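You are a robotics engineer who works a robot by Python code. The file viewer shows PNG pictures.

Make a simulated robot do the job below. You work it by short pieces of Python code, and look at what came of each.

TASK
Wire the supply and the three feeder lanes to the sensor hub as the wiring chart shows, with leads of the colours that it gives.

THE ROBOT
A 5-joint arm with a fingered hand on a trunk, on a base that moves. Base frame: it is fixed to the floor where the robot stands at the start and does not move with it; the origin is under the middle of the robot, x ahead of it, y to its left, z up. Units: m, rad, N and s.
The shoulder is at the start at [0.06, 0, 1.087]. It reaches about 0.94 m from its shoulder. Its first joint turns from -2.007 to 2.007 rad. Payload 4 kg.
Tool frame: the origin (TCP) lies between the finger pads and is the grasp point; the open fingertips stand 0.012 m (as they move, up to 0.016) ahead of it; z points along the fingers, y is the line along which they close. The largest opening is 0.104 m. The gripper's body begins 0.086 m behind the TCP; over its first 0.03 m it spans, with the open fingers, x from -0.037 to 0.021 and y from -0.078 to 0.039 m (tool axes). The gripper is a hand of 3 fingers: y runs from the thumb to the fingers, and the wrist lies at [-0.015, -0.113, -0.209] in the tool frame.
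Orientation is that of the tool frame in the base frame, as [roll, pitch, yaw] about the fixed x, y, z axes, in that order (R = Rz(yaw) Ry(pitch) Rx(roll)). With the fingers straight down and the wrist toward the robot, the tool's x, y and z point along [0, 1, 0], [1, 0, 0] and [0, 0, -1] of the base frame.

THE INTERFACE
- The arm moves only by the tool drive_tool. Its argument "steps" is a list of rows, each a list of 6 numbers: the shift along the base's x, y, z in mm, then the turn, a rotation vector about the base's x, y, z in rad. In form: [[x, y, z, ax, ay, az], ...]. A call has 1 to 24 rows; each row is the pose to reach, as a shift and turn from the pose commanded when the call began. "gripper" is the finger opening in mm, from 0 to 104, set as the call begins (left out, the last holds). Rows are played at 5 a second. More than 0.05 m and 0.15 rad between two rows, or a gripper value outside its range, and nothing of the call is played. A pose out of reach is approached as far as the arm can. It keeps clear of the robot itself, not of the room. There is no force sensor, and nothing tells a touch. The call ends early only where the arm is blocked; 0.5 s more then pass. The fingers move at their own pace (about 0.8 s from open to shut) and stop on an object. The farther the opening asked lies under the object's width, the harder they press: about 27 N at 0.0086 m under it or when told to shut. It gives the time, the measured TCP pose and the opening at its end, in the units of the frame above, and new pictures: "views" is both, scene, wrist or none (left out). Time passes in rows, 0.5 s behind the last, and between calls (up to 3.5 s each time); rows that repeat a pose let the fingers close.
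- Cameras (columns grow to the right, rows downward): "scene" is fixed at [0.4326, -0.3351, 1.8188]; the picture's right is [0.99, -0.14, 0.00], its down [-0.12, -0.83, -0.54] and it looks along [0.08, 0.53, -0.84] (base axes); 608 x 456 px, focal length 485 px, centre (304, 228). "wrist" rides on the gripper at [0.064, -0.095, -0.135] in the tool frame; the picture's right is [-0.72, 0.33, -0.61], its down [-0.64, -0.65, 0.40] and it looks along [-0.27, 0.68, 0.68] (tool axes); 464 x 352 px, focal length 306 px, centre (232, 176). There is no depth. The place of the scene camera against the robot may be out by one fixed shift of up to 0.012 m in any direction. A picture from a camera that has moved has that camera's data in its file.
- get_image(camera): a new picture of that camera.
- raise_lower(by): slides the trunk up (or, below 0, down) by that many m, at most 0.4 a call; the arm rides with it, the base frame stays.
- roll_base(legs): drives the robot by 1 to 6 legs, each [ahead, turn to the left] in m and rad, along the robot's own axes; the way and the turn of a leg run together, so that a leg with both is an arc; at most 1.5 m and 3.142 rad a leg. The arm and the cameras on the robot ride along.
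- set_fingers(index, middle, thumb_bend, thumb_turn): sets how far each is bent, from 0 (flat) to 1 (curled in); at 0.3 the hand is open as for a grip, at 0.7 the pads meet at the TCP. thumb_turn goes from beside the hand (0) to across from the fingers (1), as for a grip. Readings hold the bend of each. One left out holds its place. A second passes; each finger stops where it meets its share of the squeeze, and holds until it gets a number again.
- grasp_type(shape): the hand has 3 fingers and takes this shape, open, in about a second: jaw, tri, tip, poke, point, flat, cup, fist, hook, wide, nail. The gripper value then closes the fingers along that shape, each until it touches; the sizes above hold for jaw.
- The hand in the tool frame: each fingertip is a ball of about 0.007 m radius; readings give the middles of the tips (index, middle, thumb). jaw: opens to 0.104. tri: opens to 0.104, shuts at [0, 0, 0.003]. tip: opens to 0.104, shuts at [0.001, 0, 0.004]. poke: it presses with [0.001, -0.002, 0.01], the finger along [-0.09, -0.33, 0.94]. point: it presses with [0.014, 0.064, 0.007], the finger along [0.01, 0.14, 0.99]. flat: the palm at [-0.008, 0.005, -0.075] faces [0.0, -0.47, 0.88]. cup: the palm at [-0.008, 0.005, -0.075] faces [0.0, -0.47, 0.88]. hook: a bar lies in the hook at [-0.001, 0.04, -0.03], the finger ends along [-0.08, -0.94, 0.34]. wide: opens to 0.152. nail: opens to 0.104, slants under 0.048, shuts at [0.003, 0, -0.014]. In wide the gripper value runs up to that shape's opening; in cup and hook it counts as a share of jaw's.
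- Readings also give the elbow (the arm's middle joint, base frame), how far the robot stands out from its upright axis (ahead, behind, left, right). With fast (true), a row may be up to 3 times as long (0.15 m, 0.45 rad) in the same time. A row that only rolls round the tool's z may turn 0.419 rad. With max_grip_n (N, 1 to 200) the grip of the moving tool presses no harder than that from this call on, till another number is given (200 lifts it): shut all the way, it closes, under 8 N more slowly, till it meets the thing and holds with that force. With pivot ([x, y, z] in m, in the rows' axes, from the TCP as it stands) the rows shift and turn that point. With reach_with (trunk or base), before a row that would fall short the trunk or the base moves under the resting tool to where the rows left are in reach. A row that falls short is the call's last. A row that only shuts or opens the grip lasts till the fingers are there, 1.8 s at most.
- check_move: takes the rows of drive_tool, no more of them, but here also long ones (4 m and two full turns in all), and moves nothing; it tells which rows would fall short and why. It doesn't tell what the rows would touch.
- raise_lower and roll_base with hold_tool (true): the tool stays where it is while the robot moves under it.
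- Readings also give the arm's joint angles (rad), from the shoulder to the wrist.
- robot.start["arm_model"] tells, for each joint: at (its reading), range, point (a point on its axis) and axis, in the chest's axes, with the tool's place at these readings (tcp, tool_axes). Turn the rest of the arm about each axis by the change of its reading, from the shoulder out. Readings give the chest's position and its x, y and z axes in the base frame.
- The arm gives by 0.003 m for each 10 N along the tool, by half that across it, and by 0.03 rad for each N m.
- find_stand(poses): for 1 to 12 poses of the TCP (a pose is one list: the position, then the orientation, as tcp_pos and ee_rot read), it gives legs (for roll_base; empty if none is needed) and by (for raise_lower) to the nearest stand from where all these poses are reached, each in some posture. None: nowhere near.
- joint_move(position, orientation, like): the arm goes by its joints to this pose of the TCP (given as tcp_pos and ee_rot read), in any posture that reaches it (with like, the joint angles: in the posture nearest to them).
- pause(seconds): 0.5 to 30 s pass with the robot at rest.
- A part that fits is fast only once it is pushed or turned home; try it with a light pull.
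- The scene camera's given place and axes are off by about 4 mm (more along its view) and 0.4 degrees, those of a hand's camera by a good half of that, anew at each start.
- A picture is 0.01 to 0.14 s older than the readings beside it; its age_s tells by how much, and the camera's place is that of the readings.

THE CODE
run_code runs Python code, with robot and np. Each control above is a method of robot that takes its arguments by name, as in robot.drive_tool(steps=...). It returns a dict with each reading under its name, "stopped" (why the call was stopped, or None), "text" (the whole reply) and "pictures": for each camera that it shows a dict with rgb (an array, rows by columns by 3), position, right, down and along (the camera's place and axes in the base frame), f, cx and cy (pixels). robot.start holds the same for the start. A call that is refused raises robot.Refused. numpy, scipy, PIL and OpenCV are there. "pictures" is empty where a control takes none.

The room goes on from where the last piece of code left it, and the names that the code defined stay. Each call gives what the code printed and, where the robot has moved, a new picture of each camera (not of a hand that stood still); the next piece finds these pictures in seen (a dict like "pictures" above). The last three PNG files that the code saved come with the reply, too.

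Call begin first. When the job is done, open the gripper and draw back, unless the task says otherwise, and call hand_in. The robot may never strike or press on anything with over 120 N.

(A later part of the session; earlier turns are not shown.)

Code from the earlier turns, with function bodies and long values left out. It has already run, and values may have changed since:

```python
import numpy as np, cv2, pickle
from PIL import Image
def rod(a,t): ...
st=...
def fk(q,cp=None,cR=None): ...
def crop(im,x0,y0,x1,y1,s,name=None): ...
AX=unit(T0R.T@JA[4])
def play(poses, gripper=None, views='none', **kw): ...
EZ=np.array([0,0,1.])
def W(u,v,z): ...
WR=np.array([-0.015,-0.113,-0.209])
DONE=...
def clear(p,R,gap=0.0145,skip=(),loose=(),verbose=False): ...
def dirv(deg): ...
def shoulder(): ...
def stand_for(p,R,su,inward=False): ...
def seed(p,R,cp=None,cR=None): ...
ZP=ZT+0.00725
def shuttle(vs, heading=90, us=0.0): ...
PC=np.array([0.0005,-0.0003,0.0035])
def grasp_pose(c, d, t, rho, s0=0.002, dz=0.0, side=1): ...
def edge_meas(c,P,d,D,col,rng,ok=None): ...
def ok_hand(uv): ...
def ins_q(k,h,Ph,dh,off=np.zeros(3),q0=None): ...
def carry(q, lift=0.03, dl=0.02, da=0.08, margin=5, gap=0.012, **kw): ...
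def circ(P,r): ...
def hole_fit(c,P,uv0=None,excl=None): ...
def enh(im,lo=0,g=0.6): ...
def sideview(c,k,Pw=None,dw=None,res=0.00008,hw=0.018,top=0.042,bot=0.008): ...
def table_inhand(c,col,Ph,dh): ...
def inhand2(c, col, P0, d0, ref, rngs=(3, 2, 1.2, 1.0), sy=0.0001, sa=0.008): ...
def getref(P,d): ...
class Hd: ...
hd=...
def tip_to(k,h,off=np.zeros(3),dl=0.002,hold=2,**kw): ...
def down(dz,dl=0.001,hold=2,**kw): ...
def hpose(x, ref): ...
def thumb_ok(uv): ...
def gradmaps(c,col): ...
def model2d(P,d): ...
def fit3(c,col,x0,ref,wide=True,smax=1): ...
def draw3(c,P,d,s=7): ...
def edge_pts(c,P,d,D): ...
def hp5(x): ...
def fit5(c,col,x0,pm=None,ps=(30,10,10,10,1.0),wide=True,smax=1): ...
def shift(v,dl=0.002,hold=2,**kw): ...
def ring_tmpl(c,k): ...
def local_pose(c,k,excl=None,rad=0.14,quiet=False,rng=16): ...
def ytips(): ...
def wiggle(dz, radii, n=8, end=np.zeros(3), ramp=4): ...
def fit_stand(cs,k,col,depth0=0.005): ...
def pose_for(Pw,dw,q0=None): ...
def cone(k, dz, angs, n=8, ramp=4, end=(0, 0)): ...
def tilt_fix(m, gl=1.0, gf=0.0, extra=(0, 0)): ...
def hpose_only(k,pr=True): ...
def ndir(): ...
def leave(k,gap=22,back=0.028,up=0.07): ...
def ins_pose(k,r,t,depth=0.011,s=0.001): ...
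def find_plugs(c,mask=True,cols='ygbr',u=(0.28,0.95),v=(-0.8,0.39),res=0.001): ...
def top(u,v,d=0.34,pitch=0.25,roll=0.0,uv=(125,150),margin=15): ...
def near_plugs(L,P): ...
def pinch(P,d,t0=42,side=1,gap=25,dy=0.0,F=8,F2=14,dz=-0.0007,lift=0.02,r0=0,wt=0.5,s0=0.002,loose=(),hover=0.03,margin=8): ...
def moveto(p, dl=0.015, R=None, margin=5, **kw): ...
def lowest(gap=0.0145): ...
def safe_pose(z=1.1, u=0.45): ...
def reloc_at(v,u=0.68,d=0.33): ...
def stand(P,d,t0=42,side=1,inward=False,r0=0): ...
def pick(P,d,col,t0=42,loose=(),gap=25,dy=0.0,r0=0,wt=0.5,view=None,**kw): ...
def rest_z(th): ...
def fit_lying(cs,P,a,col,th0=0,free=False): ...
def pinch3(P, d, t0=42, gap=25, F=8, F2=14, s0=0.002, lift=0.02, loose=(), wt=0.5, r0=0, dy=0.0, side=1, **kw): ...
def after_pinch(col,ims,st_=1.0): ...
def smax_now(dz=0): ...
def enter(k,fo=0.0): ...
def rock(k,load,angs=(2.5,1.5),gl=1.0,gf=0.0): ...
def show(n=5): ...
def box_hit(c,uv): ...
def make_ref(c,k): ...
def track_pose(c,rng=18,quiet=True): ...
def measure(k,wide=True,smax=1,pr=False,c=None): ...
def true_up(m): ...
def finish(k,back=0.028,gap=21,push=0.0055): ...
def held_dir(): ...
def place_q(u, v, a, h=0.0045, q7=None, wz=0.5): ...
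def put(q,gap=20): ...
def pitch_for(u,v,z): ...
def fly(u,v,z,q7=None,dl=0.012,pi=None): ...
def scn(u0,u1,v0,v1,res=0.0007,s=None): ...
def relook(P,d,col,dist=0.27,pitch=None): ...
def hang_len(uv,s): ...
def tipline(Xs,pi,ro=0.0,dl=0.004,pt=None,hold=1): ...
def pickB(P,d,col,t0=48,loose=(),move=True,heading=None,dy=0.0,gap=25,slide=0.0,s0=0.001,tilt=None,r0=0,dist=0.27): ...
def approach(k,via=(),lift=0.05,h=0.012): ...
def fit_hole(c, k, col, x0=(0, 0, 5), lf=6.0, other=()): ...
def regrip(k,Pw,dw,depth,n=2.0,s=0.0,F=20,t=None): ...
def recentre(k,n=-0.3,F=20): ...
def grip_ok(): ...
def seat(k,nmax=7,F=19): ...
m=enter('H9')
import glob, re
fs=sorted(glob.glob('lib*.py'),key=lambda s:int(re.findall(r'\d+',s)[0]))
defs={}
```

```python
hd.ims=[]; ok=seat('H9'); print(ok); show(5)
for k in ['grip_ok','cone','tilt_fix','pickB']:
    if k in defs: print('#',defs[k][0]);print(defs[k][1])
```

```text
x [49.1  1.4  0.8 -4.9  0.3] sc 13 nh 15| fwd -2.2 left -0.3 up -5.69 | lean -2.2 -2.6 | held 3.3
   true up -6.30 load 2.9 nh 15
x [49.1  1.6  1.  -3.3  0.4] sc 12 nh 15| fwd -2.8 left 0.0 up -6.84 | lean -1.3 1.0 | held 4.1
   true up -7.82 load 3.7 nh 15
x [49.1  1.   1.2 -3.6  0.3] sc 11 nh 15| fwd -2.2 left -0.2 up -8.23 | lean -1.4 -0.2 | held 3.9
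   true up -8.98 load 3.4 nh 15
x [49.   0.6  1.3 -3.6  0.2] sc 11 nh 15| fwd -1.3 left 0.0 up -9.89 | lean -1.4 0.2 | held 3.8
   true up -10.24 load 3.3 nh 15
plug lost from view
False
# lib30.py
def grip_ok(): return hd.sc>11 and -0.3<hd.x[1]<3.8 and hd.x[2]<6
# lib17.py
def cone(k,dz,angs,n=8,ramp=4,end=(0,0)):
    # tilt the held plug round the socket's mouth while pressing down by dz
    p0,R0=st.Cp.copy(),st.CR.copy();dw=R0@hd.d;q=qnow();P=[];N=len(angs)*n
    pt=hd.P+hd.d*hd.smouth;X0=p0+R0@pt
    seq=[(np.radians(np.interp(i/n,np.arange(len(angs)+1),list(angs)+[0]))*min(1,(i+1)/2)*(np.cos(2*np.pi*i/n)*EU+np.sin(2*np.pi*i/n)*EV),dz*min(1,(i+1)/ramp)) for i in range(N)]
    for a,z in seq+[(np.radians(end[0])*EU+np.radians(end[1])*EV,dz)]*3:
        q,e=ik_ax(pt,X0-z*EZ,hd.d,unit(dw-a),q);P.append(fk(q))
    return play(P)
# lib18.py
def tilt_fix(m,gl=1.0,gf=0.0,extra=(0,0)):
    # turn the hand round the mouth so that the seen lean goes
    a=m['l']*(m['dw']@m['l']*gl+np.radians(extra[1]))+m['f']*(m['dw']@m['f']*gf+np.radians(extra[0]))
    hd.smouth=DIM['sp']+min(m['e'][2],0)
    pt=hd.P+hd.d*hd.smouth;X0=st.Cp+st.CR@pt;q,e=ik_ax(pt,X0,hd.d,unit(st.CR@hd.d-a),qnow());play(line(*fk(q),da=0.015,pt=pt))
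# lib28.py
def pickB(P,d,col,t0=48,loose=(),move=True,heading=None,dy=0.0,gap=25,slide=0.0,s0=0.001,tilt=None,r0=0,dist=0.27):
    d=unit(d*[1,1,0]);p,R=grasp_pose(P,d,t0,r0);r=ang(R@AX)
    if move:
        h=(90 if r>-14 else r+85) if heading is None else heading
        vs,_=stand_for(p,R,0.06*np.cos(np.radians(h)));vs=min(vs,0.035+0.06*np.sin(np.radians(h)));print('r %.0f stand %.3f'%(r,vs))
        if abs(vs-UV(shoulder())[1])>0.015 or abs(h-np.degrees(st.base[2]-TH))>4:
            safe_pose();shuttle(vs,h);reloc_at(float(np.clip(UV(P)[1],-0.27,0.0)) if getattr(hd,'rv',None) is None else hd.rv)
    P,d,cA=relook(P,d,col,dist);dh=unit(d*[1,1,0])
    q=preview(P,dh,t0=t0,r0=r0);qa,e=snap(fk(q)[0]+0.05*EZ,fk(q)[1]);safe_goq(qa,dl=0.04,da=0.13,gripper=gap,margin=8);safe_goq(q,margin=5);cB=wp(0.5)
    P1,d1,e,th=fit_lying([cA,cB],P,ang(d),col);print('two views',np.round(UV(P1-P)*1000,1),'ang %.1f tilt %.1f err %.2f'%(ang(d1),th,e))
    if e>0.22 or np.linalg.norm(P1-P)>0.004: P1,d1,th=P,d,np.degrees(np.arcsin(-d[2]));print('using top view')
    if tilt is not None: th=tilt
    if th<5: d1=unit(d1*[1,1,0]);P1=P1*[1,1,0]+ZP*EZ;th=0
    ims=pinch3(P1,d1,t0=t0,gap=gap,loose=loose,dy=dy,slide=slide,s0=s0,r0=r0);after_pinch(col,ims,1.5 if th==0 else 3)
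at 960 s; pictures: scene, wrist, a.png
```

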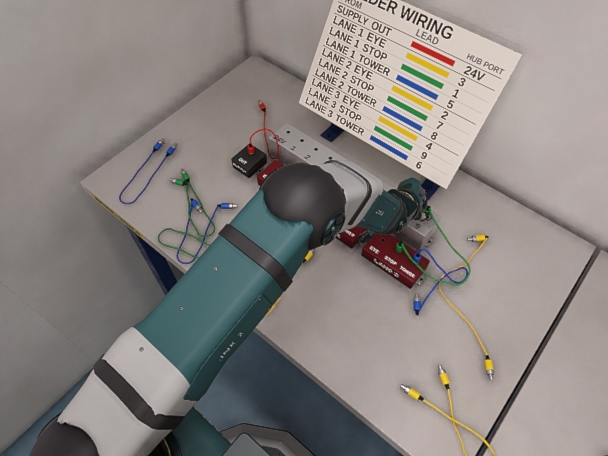

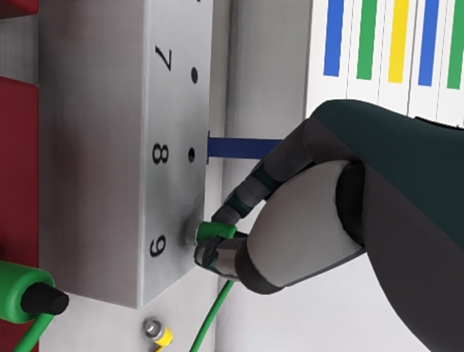

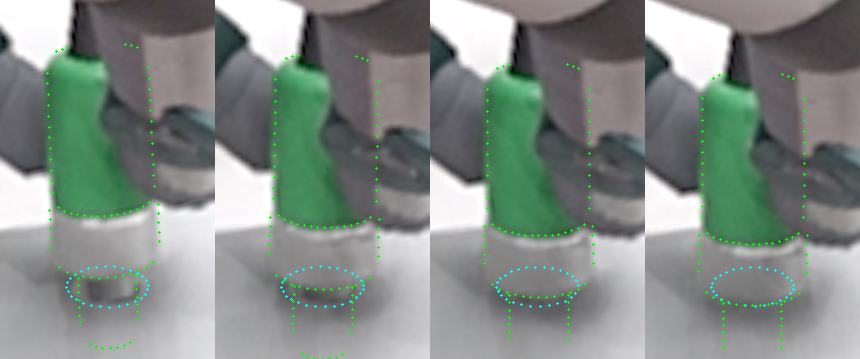

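```python
print(finish('H9')); show(3); print(DONE)
```

```text
x [48.9  0.5  1.4 -3.5  0.2] sc 11 nh 15| fwd -1.3 left -0.1 up -10.90 | lean -1.5 0.1 | held 4.8
x [49.1  1.  -0.4 -2.3  0.3] sc 11 nh 15| fwd -1.7 left -0.2 up -10.44 | lean -0.9 0.7 | held -0.3
home -11.25, under pull -11.07 (pull 0.7 mm)
x [49.   0.5  0.5 -2.2  0.3] sc 11 nh 15| fwd -1.4 left 0.2 up -10.68 | lean -0.9 1.0 | held 3.2
True
{'3T': 'b', 'S': 'r', '3S': 'g', 'H9': 'g'}
at 974 s; pictures: scene, wrist, a.png
```

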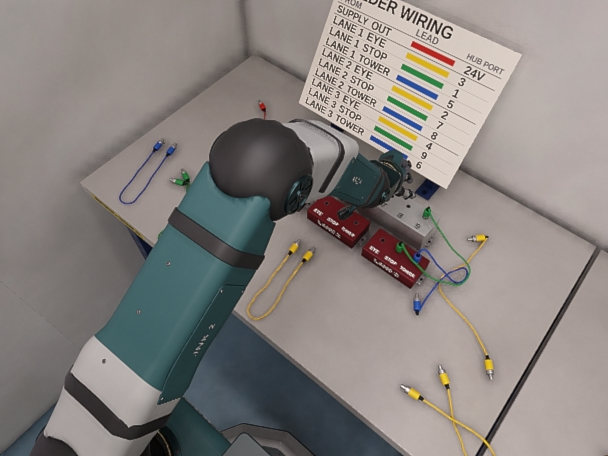

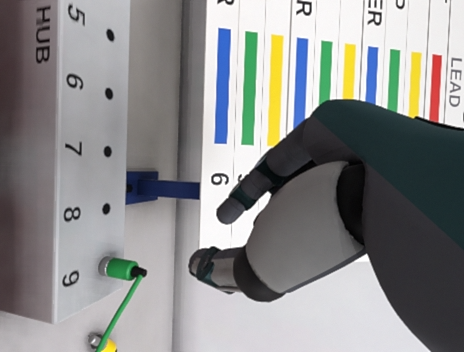

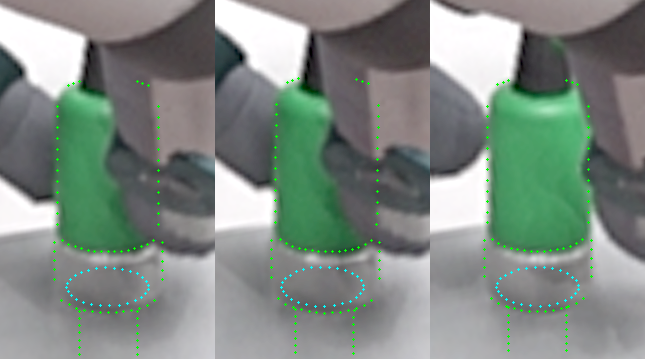

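```python
src='''
def grip_ok(): return hd.sc>9 and -0.3<hd.x[1]<3.8 and hd.x[2]<6
def seat(k,nmax=8,F=19):
    play([(st.Cp,st.CR)]*2,gripper=0,max_grip_n=F if hd.x[1]>-0.3 else 14);nr=0
    for i in range(nmax):
        dep=-true_up(hd.m)
        if not grip_ok():
            if hd.sc<=9: print('plug lost from view');return False
            if (dep>0.0036 or (dep>0.0031 and hd.x[1]<-1.5)) and nr<2: recentre(k);nr+=1;dep=-true_up(hd.m)
            elif hd.x[1]<-3.3 or hd.x[1]>4.8: print('pinch slipping');return False
        m=rock(k,0.002 if dep<0.0036 else 0.004,(2.0,1.2) if dep<0.0036 else (2.3,1.5))
        if hd.sc>9 and true_up(m)<-0.0101:
            if hd.x[1]<-1.2 or hd.x[1]>4.5: recentre(k)
            return True
    return False
'''
open('lib31.py','w').write(src);exec(src)
safe_pose();shuttle(-0.627,90);reloc_at(-0.27)
c=top(0.47,-0.58,0.36,0.25);F=find_plugs(c,cols='yb')
```

```text
shoulder [-0.0018 -0.6278  1.2861] heading 89.9
reloc holes [['H5', 'H6', 'H7', 'H8', '2E', '2S', '2T', '3E']] shift UV [-1.7964  1.3088  0.8544] rot [-0.2985  1.4796 -1.2943] cost 3.8
0 y U 0.5457 V -0.6394 ang -142.4 err 0.11
1 y U 0.4647 V -0.5866 ang 52.1 err 0.13
2 y U 0.4029 V -0.5555 ang 95.0 err 0.13
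3 b U 0.5610 V -0.4617 ang 30.9 err 0.23
at 985 s; pictures: scene, wrist
```

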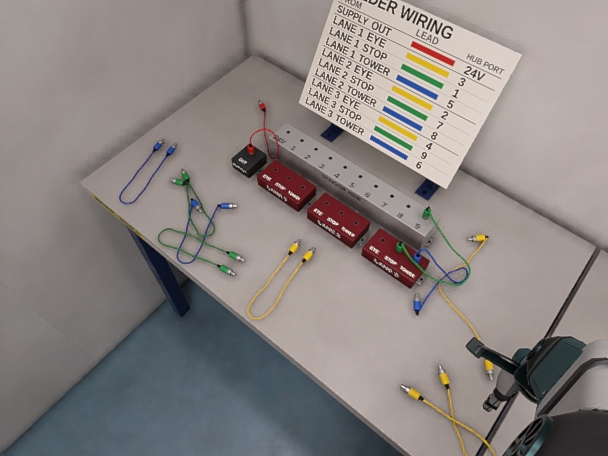

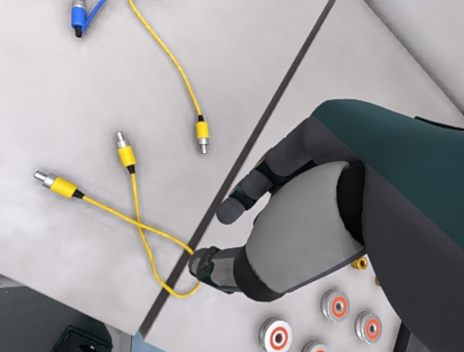

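```python
hd.rv=None
pickB(F[1][1],F[1][2],'y',move=False)
```

```text
relook U 0.4649 V -0.5867 ang 51.9 tilt -0.9 err 0.13
two views [0.  0.3 1.4] ang 53.3 tilt -5.8 err 0.14
t,rho [36.2  2.1] q [ 1.56  1.18  2.18 -1.12  0.85] e 0.0000 [(-0.9, 'tips', 'table'), (11.1, 'fing', 'table'), (12.5, 'thumb', 'table')]
closed gap 8.9 held up 2.9 0.8 [ 0.001   0.0105  0.0039  0.0037 -0.0139  0.0024]
lifted gap 7.6 [ 0.0014  0.0103  0.0049  0.0036 -0.0131  0.0033]
in hand [36.7 -2.2 -0.   1.4 -0. ] sc 26 prior t 36.2 y -0.1
at 1001 s; pictures: scene, wrist, a.png
```

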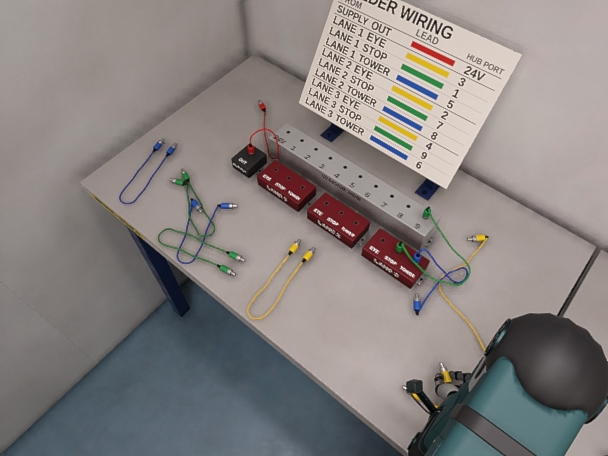

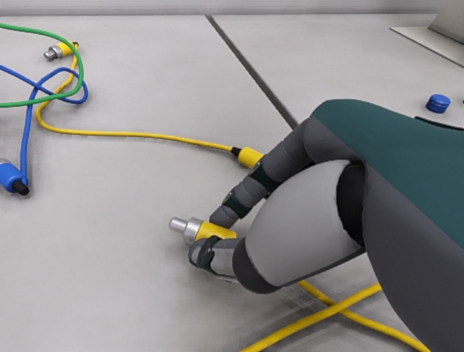

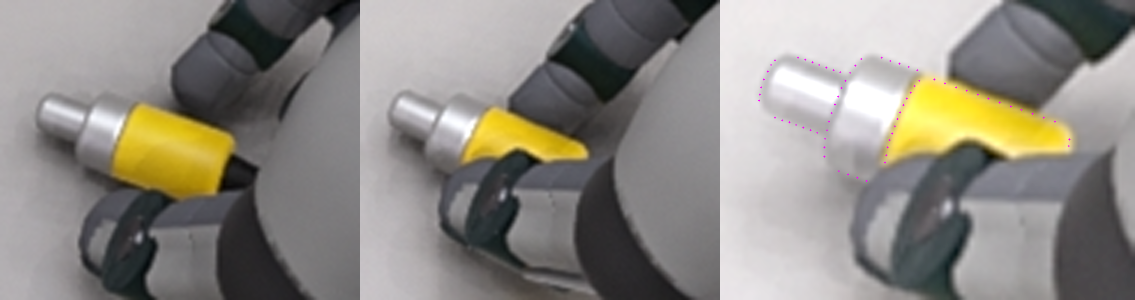

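```python
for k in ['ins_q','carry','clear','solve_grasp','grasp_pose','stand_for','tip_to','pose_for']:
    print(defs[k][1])
for h in (0.06,0,-0.011):
    q=ins_q('3E',h,hd.P,hd.d);print(np.round(q,2),clear(*fk(q),0.012)[:4],clear(*fk(q),0.021)[:3])
```

```text
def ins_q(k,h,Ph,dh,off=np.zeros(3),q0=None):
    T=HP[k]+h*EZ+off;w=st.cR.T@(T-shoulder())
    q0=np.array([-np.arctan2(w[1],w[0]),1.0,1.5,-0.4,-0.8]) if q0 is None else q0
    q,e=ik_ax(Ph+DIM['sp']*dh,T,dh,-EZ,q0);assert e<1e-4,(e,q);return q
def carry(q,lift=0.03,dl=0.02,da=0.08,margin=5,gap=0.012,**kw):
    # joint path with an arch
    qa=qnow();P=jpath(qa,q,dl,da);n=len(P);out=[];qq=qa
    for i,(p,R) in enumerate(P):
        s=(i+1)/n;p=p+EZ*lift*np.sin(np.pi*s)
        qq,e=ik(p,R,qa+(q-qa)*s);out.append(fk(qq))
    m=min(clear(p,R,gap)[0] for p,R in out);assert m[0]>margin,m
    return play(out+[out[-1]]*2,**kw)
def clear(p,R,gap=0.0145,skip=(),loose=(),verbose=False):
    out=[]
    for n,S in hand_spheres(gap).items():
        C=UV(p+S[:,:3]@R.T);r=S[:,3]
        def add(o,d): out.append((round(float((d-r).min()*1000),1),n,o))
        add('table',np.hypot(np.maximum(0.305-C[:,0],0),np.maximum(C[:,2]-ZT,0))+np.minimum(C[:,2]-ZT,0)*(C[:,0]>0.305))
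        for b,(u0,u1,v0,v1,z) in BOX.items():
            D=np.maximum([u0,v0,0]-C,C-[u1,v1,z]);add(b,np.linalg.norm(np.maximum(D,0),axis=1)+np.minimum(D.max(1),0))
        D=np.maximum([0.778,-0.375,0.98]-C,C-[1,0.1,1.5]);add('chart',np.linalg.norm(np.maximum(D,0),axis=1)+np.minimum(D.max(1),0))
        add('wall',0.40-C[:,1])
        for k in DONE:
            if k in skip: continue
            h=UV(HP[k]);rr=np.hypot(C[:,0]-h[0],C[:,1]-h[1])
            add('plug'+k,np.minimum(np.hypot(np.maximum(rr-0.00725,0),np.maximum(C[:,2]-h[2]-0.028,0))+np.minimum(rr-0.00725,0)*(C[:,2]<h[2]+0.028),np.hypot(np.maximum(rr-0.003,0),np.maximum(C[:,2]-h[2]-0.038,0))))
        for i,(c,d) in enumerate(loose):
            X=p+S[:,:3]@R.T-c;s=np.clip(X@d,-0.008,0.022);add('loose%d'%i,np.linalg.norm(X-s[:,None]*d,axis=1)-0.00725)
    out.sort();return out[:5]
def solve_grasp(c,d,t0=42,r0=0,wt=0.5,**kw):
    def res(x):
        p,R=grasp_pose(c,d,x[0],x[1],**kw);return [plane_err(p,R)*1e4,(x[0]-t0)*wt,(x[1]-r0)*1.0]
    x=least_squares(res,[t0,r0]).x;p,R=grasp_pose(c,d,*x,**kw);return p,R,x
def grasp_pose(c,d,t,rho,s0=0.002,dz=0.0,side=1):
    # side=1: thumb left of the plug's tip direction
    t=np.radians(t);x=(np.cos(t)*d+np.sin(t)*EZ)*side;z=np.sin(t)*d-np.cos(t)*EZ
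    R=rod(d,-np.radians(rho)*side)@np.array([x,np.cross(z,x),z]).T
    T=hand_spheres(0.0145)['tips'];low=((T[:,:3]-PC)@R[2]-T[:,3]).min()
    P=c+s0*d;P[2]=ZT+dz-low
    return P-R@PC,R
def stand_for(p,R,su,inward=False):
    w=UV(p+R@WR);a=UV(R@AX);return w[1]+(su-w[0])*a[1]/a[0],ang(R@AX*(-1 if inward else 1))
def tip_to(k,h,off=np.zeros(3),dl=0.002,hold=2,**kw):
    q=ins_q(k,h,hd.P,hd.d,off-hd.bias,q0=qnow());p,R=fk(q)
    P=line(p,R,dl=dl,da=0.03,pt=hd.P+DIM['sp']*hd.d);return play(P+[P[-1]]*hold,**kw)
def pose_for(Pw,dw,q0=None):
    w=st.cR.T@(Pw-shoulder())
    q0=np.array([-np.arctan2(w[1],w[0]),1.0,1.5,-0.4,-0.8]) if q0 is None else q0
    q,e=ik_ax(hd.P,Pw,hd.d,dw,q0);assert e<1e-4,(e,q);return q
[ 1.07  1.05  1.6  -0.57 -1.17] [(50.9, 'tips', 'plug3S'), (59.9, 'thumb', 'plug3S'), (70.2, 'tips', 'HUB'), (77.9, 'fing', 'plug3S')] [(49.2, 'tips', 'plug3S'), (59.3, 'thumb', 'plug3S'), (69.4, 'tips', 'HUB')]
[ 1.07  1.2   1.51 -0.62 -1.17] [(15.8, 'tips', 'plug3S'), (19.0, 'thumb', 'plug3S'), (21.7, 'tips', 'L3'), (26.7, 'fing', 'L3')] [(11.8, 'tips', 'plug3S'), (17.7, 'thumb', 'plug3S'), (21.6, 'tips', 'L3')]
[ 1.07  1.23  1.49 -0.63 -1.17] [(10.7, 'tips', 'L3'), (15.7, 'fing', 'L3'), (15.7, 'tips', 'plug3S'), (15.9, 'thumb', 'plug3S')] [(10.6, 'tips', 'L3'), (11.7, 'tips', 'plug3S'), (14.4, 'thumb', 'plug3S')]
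at 1001 s; pictures: none, as the robot has not moved
```

```python
m=approach('3E',lift=0.07,via=[(0.51,-0.44,1.0)]);show(1)
```

```text
holes [('2S', [0.3, -0.2]), ('2T', [0.2, 0.1]), ('3E', [0.2, 0.7])] dUV [ 0.3  0.4 -0.4] rot [ 0.3 -0.  -2.3]
x [37.  -2.4  0.2  3.8  0.1] sc 27 nh 3| fwd 1.5 left 1.3 up 11.79 | lean 1.5 2.0 | held -0.4
at 1015 s; pictures: scene, wrist, a.png
```

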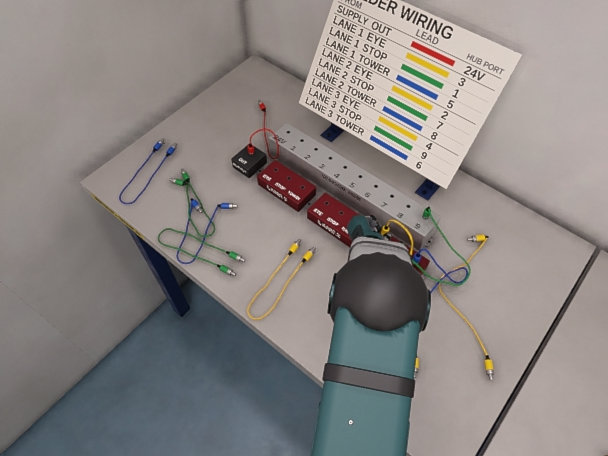

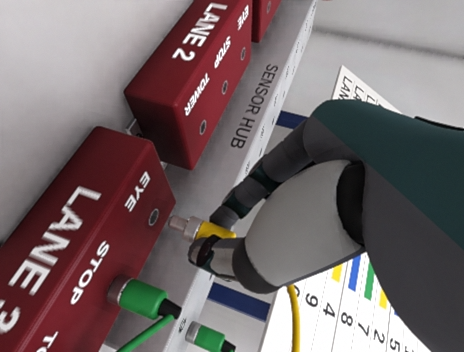

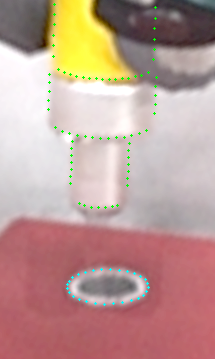

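```python
m=enter('3E');show(4)
```

```text
x [37.  -2.5  0.   3.9  0. ] sc 31 nh 3| fwd 0.2 left -0.3 up 2.91 | lean 0.1 0.1 | held -0.9
x [36.7 -2.4  0.   3.4 -0. ] sc 31 nh 3| fwd -0.6 left 0.6 up 1.68 | lean -0.5 -0.1 | held -1.0
x [36.9 -2.5  0.   3.9  0. ] sc 31 nh 3| fwd 0.2 left -0.3 up 1.57 | lean -0.0 0.1 | held -0.9
x [37.2 -3.  -0.2  4.8  0.2] sc 28 nh 30| fwd 1.5 left 0.0 up -1.12 | lean 0.4 0.7 | held -0.3
x [37.2 -3.2  0.1  4.3  0.1] sc 26 nh 30| fwd 1.1 left 0.0 up -1.83 | lean 0.2 0.1 | held 0.2
true up -1.54 load 1.1 gap 0.006
at 1020 s; pictures: scene, wrist, a.png
```

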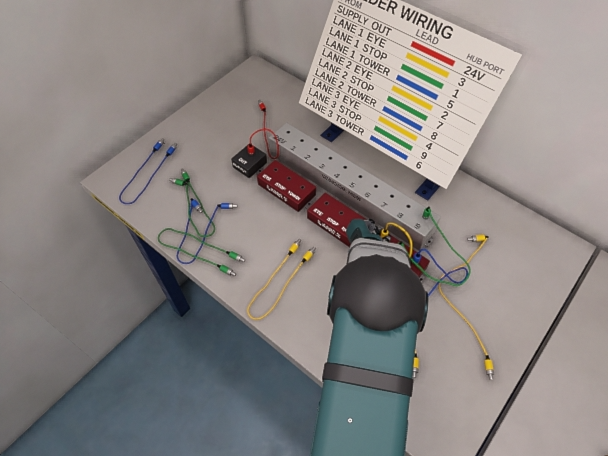

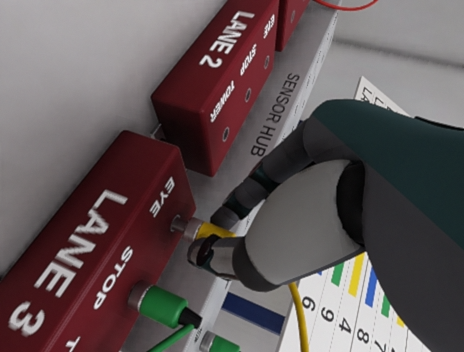

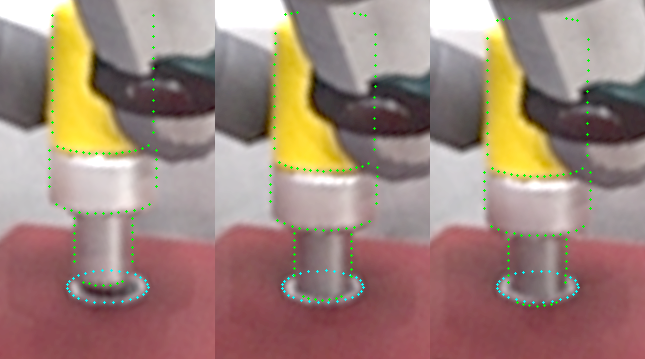

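```python
m=rock('3E',0.002,(2.0,1.2));print(st.gap);show(2)
```

```text
x [37.2 -3.2  0.3  4.2  0. ] sc 25 nh 30| fwd 0.2 left -0.2 up -4.63 | lean 0.1 0.1 | held -0.9
   true up -4.58 load -0.0 nh 30
0.0065
at 1024 s; pictures: scene, wrist, a.png
```

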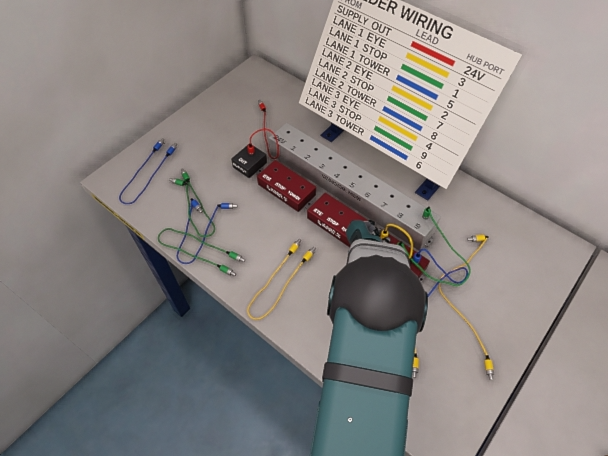

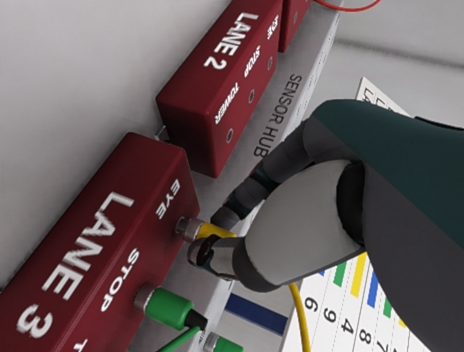

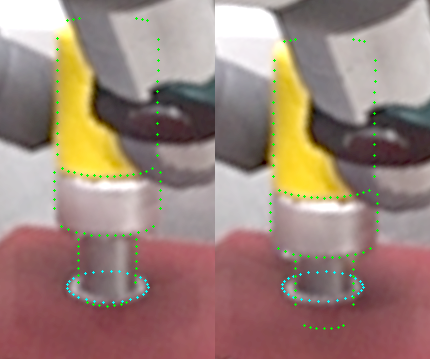

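```python
m=rock('3E',0.002,(1.5,1.0));print(st.gap)
ok=seat('3E');print(ok);show(5)
```

```text
x [36.7 -3.6  0.7  5.5 -0.1] sc 20 nh 30| fwd 0.1 left -0.6 up -5.88 | lean 0.7 1.2 | held 0.5
   true up -5.91 load 1.4 nh 30
0.0063
in hole: top leans fwd 2.3 left -4.8 depth 6.0 off -0.1 sc 29
x [37.7  0.   0.4 -3.5  0.4] sc 29 nh 30| fwd -0.7 left 0.1 up -5.69 | lean -3.6 1.3 | held -0.3
x [37.9  0.3  0.8 -1.2  0.4] sc 29 nh 30| fwd 0.2 left -0.0 up -5.38 | lean -0.2 -1.4 | held -0.3
x [37.7  1.   1.8 -2.7  0.4] sc 22 nh 30| fwd -1.0 left 0.2 up -6.37 | lean -0.8 -1.2 | held 2.8
   true up -6.53 load 3.1 nh 30
x [37.8  1.2  1.7 -3.1  0.4] sc 22 nh 30| fwd -0.7 left 0.2 up -8.11 | lean -1.0 -0.1 | held 3.0
   true up -8.20 load 3.3 nh 30
x [37.9  1.2  1.8 -2.4  0.4] sc 25 nh 30| fwd -0.7 left 0.3 up -9.98 | lean -0.5 0.4 | held 2.8
   true up -10.09 load 3.1 nh 30
x [37.8  0.9  2.2 -2.6  0.4] sc 21 nh 30| fwd -0.5 left 0.2 up -11.07 | lean -0.8 0.1 | held 3.1
   true up -11.13 load 3.4 nh 30
True
at 1054 s; pictures: scene, wrist, a.png
```

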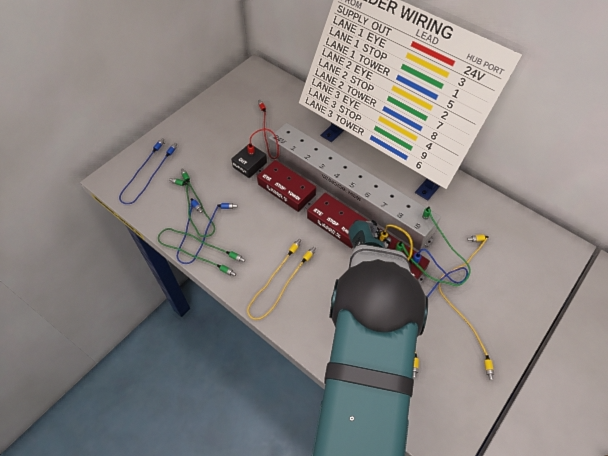

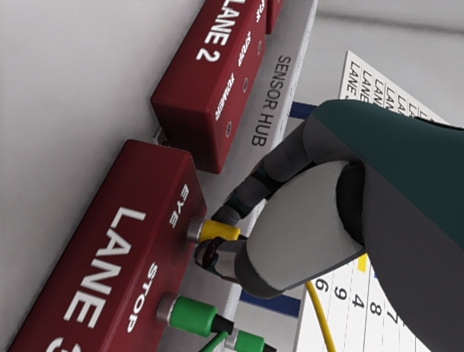

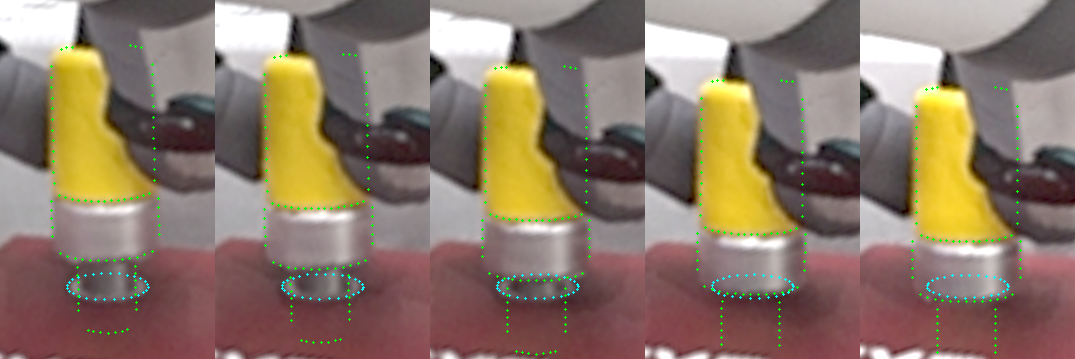

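```python
ok=finish('3E');print(ok);show(3)
if ok:
    c=top(0.50,-0.47,0.36,0.25);F=find_plugs(c,cols='yb')
```

```text
x [37.9  0.6  2.7 -2.5  0.4] sc 22 nh 30| fwd 0.2 left 0.1 up -11.27 | lean -0.4 -0.0 | held 4.5
x [37.9  0.7  1.2 -2.2  0.4] sc 22 nh 30| fwd -0.0 left 0.3 up -11.13 | lean -0.7 0.2 | held -1.7
home -11.19, under pull -11.09 (pull 1.4 mm)
x [37.9  0.5  2.4 -2.6  0.5] sc 25 nh 30| fwd -0.1 left -0.0 up -11.06 | lean -0.6 -0.2 | held 2.7
True
0 y U 0.5472 V -0.6393 ang -149.3 err 0.13
1 y U 0.4557 V -0.5239 ang -150.5 err 0.12
2 y U 0.8021 V -0.4824 ang 120.9 err 0.16
3 b U 0.5623 V -0.4613 ang 30.1 err 0.24
at 1070 s; pictures: scene, wrist, a.png
```

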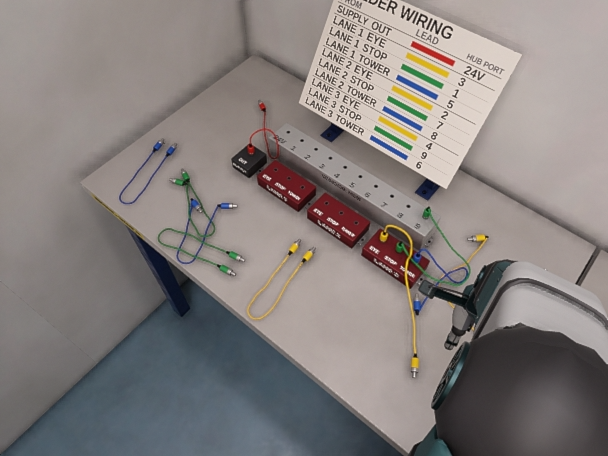

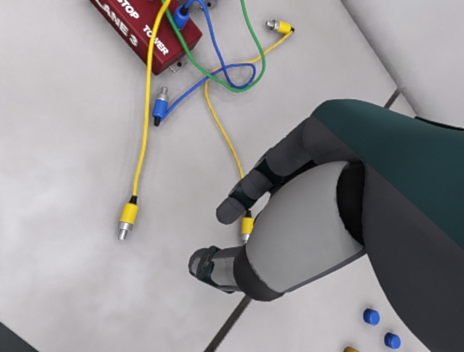

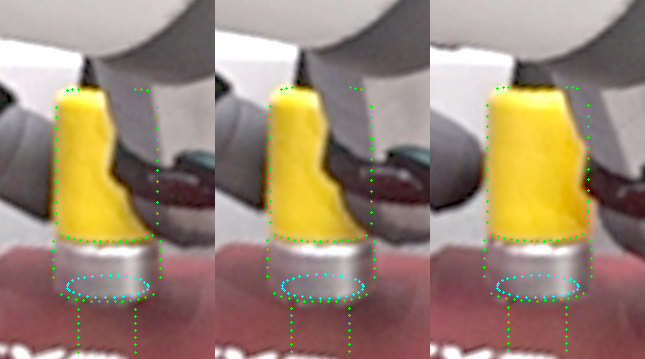

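```python
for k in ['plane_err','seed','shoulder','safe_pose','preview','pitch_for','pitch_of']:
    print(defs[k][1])
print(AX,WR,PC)
safe_pose();shuttle(-0.10,90);reloc_at(-0.1)
c=top(0.44,0.08,0.40,0.2);F=find_plugs(c,cols='gb');c0=c
```

```text
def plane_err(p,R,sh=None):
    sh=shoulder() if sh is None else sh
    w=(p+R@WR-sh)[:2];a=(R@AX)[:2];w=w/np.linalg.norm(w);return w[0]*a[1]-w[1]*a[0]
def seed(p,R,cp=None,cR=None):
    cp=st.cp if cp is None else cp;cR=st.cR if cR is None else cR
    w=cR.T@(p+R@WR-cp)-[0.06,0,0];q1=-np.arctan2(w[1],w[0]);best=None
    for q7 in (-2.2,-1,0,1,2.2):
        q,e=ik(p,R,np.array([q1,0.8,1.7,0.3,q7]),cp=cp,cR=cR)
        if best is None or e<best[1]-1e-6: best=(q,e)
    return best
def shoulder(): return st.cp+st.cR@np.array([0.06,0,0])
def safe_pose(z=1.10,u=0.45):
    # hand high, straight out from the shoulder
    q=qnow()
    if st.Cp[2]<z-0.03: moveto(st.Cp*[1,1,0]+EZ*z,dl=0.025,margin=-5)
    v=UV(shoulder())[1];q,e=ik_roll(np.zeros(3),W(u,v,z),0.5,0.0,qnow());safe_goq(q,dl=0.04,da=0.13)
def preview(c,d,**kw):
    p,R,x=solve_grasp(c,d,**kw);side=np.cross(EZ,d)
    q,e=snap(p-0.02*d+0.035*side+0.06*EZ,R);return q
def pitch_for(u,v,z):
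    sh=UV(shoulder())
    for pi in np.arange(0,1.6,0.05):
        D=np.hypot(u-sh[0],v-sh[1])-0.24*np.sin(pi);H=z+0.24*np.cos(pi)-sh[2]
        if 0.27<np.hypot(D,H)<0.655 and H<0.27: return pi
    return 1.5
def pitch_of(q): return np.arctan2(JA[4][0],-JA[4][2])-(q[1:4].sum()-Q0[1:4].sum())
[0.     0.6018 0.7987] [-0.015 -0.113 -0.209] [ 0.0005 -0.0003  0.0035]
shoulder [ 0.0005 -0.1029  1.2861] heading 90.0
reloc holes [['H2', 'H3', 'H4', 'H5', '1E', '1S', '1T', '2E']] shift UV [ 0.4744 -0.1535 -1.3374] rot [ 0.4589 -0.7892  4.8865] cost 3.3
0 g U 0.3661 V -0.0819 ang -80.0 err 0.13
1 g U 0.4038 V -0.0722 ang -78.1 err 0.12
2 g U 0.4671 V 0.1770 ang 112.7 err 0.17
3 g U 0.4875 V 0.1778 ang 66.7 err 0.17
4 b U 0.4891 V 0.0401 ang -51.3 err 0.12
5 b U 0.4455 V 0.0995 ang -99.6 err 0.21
at 1080 s; pictures: scene, wrist
```

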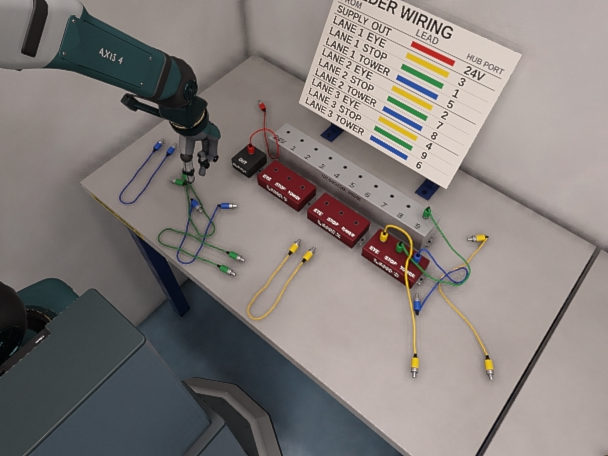

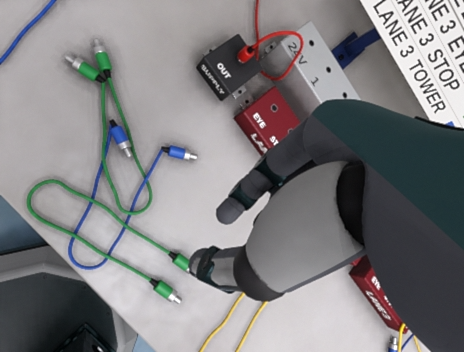

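```python
c=top(0.43,0.08,0.27,0.2,uv=(110,170))
Image.fromarray(crop(c['rgb'],0,0,240,352,3)).save('a.png')
Image.fromarray(crop(c0['rgb'],10,20,220,320,3)).save('b.png')
```

```text
at 1082 s; pictures: scene, wrist, a.png, b.png
```

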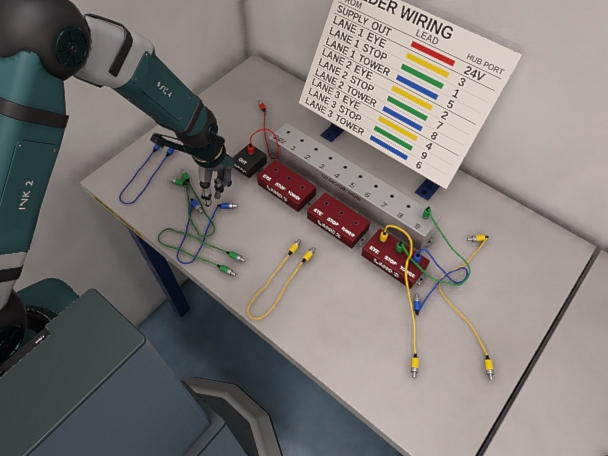

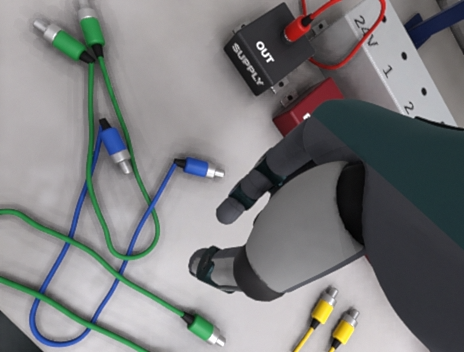

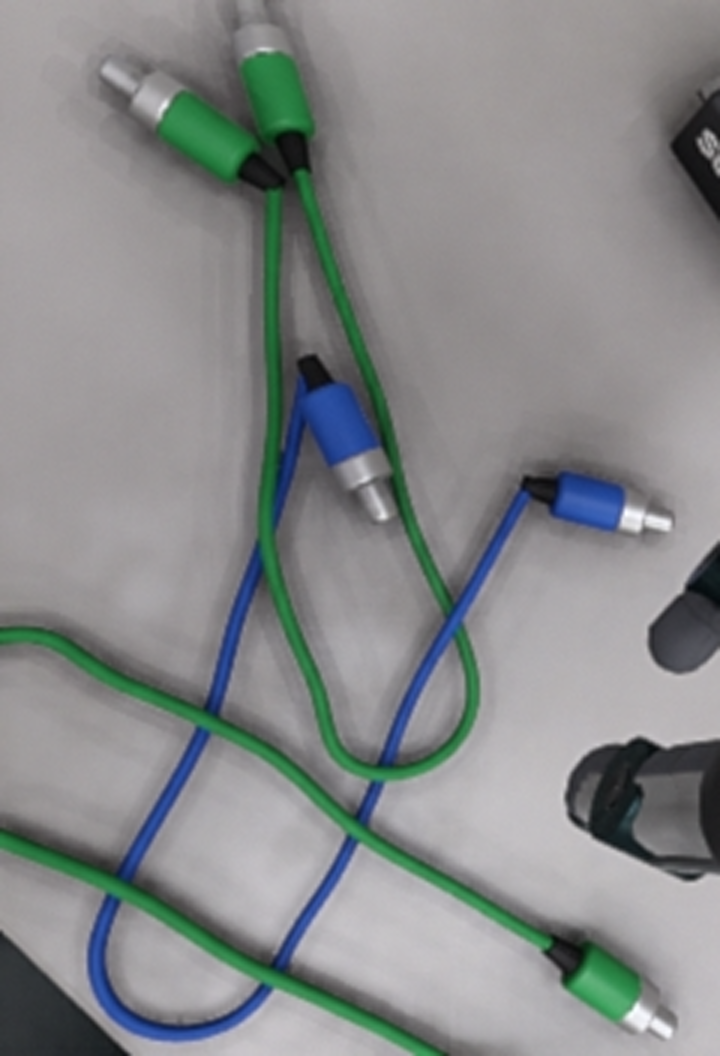

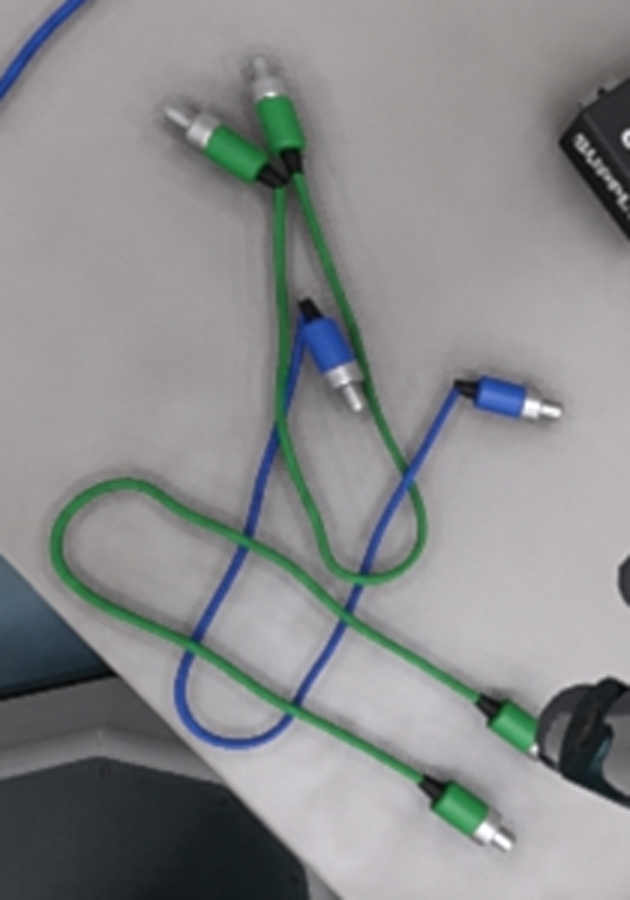

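```python
src='''
def options(P,d,ts=range(-60,71,10),rhos=(0,),loose=(),us=0.0,gap=0.024):
    for side in (1,-1):
        for t in ts:
            for rho in rhos:
                p,R=grasp_pose(P,d,t,rho,side=side,dz=-0.0007,s0=0);vs,r=stand_for(p,R,us)
                if not(-75<r<80) or not(-1.0<vs<0.1): continue
                cp=st.cp+W(us,vs,0)-shoulder()*[1,1,0]
                cR=st.cR if r>-18 else rod(EZ,np.radians(r+5))@st.cR
                cp=W(us,vs,shoulder()[2])-cR@np.array([0.06,0,0])
                q,e=seed(p,R,cp,cR)
                if e<0.001: print('side',side,'t',t,'rho',rho,'r %.0f vs %.3f'%(r,vs),np.round(q,2),[x for x in clear(p,R,gap,loose=loose) if not(x[1]=='tips' and x[2]=='table')][:2])
'''
open('lib32.py','w').write(src);exec(src)
options(W(0.521,0.274,ZP),dirv(14),rhos=(-10,0,10))
```

```text
side -1 t 60 rho -10 r 51 vs -0.317 [ 0.68  1.54  0.93 -0.37 -1.39] [(0.7, 'fing', 'table'), (13.5, 'thumb', 'table')]
side -1 t 70 rho -10 r 50 vs -0.290 [ 0.7   1.53  1.08 -0.66 -1.5 ] [(-6.5, 'cam', 'table'), (-1.6, 'fing', 'table')]
side -1 t 70 rho 0 r 53 vs -0.355 [ 0.65  1.74  0.67 -0.56 -1.36] [(-26.6, 'cam', 'table'), (0.9, 'fing', 'table')]
at 1082 s; pictures: none, as the robot has not moved
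```

```python
for a in (-2,-8):
    print(a);options(W(0.521,0.274,ZP),dirv(a),ts=range(20,61,5),rhos=(-6,0),loose=[(W(0.510,0.312,ZP),dirv(14))])
```

```text
-2
side -1 t 35 rho -6 r 47 vs -0.256 [ 0.75  1.4   1.03 -0.06 -0.95] [(-3.2, 'fing', 'loose0'), (6.5, 'fing', 'table')]
side -1 t 35 rho 0 r 51 vs -0.334 [ 0.68  1.62  0.59  0.07 -0.86] [(-1.6, 'fing', 'loose0'), (6.8, 'tips', 'loose0')]
side -1 t 40 rho -6 r 44 vs -0.197 [ 0.8   1.3   1.31 -0.31 -1.04] [(-3.8, 'fing', 'loose0'), (5.7, 'fing', 'table')]
side -1 t 40 rho 0 r 48 vs -0.263 [ 0.74  1.41  1.1  -0.28 -0.95] [(-2.3, 'fing', 'loose0'), (6.8, 'tips', 'loose0')]
side -1 t 45 rho -6 r 42 vs -0.153 [ 0.84  1.26  1.48 -0.5  -1.12] [(-4.4, 'fing', 'loose0'), (4.8, 'fing', 'table')]
side -1 t 45 rho 0 r 45 vs -0.209 [ 0.79  1.34  1.34 -0.5  -1.03] [(-3.1, 'fing', 'loose0'), (6.1, 'fing', 'table')]
side -1 t 50 rho -6 r 40 vs -0.120 [ 0.88  1.25  1.59 -0.66 -1.19] [(-5.4, 'fing', 'loose0'), (3.8, 'fing', 'table')]
side -1 t 50 rho 0 r 43 vs -0.167 [ 0.83  1.31  1.48 -0.68 -1.1 ] [(-3.8, 'fing', 'loose0'), (5.2, 'fing', 'table')]
side -1 t 55 rho -6 r 38 vs -0.094 [ 0.9   1.27  1.66 -0.81 -1.26] [(-6.8, 'fing', 'loose0'), (2.8, 'fing', 'table')]
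side -1 t 55 rho 0 r 41 vs -0.135 [ 0.86  1.32  1.57 -0.84 -1.17] [(-4.9, 'fing', 'loose0'), (4.2, 'fing', 'table')]
side -1 t 60 rho -6 r 37 vs -0.075 [ 0.93  1.29  1.7  -0.94 -1.33] [(-8.2, 'fing', 'loose0'), (1.7, 'fing', 'table')]
side -1 t 60 rho 0 r 39 vs -0.109 [ 0.89  1.33  1.63 -0.98 -1.24] [(-6.4, 'fing', 'loose0'), (1.3, 'cam', 'table')]
-8
side -1 t 25 rho -6 r 49 vs -0.307 [ 0.71  1.65  0.43  0.38 -0.74] [(-1.7, 'fing', 'loose0'), (7.7, 'tips', 'loose0')]
side -1 t 30 rho -6 r 45 vs -0.218 [ 0.79  1.34  1.14 -0.06 -0.85] [(-2.4, 'fing', 'loose0'), (7.3, 'fing', 'table')]
side -1 t 30 rho 0 r 48 vs -0.291 [ 0.72  1.48  0.85 -0.   -0.77] [(-0.8, 'fing', 'loose0'), (7.5, 'tips', 'loose0')]
side -1 t 35 rho -6 r 41 vs -0.153 [ 0.85  1.24  1.42 -0.29 -0.95] [(-3.1, 'fing', 'loose0'), (6.5, 'fing', 'table')]
side -1 t 35 rho 0 r 45 vs -0.216 [ 0.79  1.33  1.25 -0.3  -0.86] [(-1.6, 'fing', 'loose0'), (7.5, 'tips', 'loose0')]
side -1 t 40 rho -6 r 38 vs -0.104 [ 0.9   1.21  1.58 -0.48 -1.04] [(-3.8, 'fing', 'loose0'), (5.7, 'fing', 'table')]
side -1 t 40 rho 0 r 42 vs -0.158 [ 0.84  1.27  1.47 -0.51 -0.95] [(-2.4, 'fing', 'loose0'), (7.1, 'fing', 'table')]
side -1 t 45 rho -6 r 36 vs -0.067 [ 0.95  1.2   1.69 -0.64 -1.12] [(-4.5, 'fing', 'loose0'), (4.8, 'fing', 'table')]
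side -1 t 45 rho 0 r 39 vs -0.114 [ 0.89  1.25  1.6  -0.68 -1.03] [(-3.2, 'fing', 'loose0'), (6.1, 'fing', 'table')]
side -1 t 50 rho -6 r 34 vs -0.038 [ 0.98  1.21  1.76 -0.79 -1.19] [(-5.7, 'fing', 'loose0'), (3.8, 'fing', 'table')]
side -1 t 50 rho 0 r 37 vs -0.079 [ 0.93  1.25  1.69 -0.84 -1.1 ] [(-4.0, 'fing', 'loose0'), (5.2, 'fing', 'table')]
side -1 t 55 rho -6 r 32 vs -0.016 [ 1.01  1.23  1.81 -0.93 -1.26] [(-7.3, 'fing', 'loose0'), (2.8, 'fing', 'table')]
side -1 t 55 rho 0 r 35 vs -0.050 [ 0.97  1.27  1.75 -0.98 -1.17] [(-5.4, 'fing', 'loose0'), (4.2, 'fing', 'table')]
side -1 t 60 rho -6 r 31 vs 0.001 [ 1.03  1.27  1.83 -1.05 -1.33] [(-8.9, 'fing', 'loose0'), (1.7, 'fing', 'table')]
side -1 t 60 rho 0 r 33 vs -0.028 [ 0.99  1.31  1.78 -1.11 -1.24] [(-7.1, 'fing', 'loose0'), (1.3, 'cam', 'table')]
at 1082 s; pictures: none, as the robot has not moved
```

```python
for a in (-2,-8):
    print(a);options(W(0.510,0.312,ZP),dirv(a),ts=range(35,56,5),rhos=(-6,0),loose=[(W(0.521,0.274,ZP),dirv(14))])
c=top(0.48,0.29,0.30,0.45,uv=(125,170));F=find_plugs(c,cols='b')
```

```text
-2
side -1 t 35 rho -6 r 47 vs -0.206 [ 0.75  1.36  1.13 -0.12 -0.95] [(6.2, 'tips', 'loose0'), (6.5, 'fing', 'table')]
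side -1 t 35 rho 0 r 51 vs -0.282 [ 0.68  1.53  0.79 -0.03 -0.86] [(5.8, 'tips', 'loose0'), (7.2, 'thumb', 'loose0')]
side -1 t 40 rho -6 r 44 vs -0.149 [ 0.8   1.27  1.39 -0.36 -1.04] [(5.7, 'fing', 'table'), (6.2, 'tips', 'loose0')]
side -1 t 40 rho 0 r 48 vs -0.213 [ 0.74  1.37  1.2  -0.34 -0.95] [(5.8, 'tips', 'loose0'), (7.1, 'fing', 'table')]
side -1 t 45 rho -6 r 42 vs -0.106 [ 0.84  1.24  1.54 -0.54 -1.12] [(4.8, 'fing', 'table'), (6.2, 'tips', 'loose0')]
side -1 t 45 rho 0 r 45 vs -0.160 [ 0.79  1.31  1.41 -0.55 -1.03] [(5.8, 'tips', 'loose0'), (6.1, 'fing', 'table')]
side -1 t 50 rho -6 r 40 vs -0.073 [ 0.88  1.24  1.65 -0.7  -1.19] [(3.8, 'fing', 'table'), (6.2, 'tips', 'loose0')]
side -1 t 50 rho 0 r 43 vs -0.119 [ 0.83  1.3   1.54 -0.73 -1.1 ] [(5.2, 'fing', 'table'), (5.8, 'tips', 'loose0')]
side -1 t 55 rho -6 r 38 vs -0.048 [ 0.9   1.25  1.71 -0.85 -1.26] [(2.8, 'fing', 'table'), (6.2, 'tips', 'loose0')]
side -1 t 55 rho 0 r 41 vs -0.087 [ 0.86  1.3   1.63 -0.88 -1.17] [(4.2, 'fing', 'table'), (5.8, 'tips', 'loose0')]
-8
side -1 t 35 rho -6 r 41 vs -0.105 [ 0.85  1.22  1.48 -0.34 -0.95] [(6.5, 'fing', 'table'), (6.9, 'tips', 'loose0')]
side -1 t 35 rho 0 r 45 vs -0.167 [ 0.79  1.3   1.33 -0.35 -0.86] [(6.5, 'tips', 'loose0'), (7.9, 'fing', 'table')]
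side -1 t 40 rho -6 r 38 vs -0.057 [ 0.9   1.19  1.64 -0.52 -1.04] [(5.7, 'fing', 'table'), (6.9, 'tips', 'loose0')]
side -1 t 40 rho 0 r 42 vs -0.111 [ 0.84  1.25  1.53 -0.55 -0.95] [(6.5, 'tips', 'loose0'), (7.1, 'fing', 'table')]
side -1 t 45 rho -6 r 36 vs -0.021 [ 0.95  1.19  1.74 -0.68 -1.12] [(4.8, 'fing', 'table'), (6.9, 'tips', 'loose0')]
side -1 t 45 rho 0 r 39 vs -0.067 [ 0.89  1.24  1.66 -0.72 -1.03] [(6.1, 'fing', 'table'), (6.5, 'tips', 'loose0')]
side -1 t 50 rho -6 r 34 vs 0.008 [ 0.98  1.2   1.81 -0.83 -1.19] [(3.8, 'fing', 'table'), (6.9, 'tips', 'loose0')]
side -1 t 50 rho 0 r 37 vs -0.032 [ 0.93  1.24  1.74 -0.87 -1.1 ] [(5.2, 'fing', 'table'), (6.5, 'tips', 'loose0')]
side -1 t 55 rho -6 r 32 vs 0.029 [ 1.01  1.23  1.85 -0.96 -1.26] [(2.8, 'fing', 'table'), (6.9, 'tips', 'loose0')]
side -1 t 55 rho 0 r 35 vs -0.005 [ 0.97  1.27  1.79 -1.01 -1.17] [(4.2, 'fing', 'table'), (6.5, 'tips', 'loose0')]
0 b U 0.5203 V 0.2745 ang 16.2 err 0.11
1 b U 0.5089 V 0.3126 ang 16.3 err 0.11
at 1084 s; pictures: scene, wrist
```

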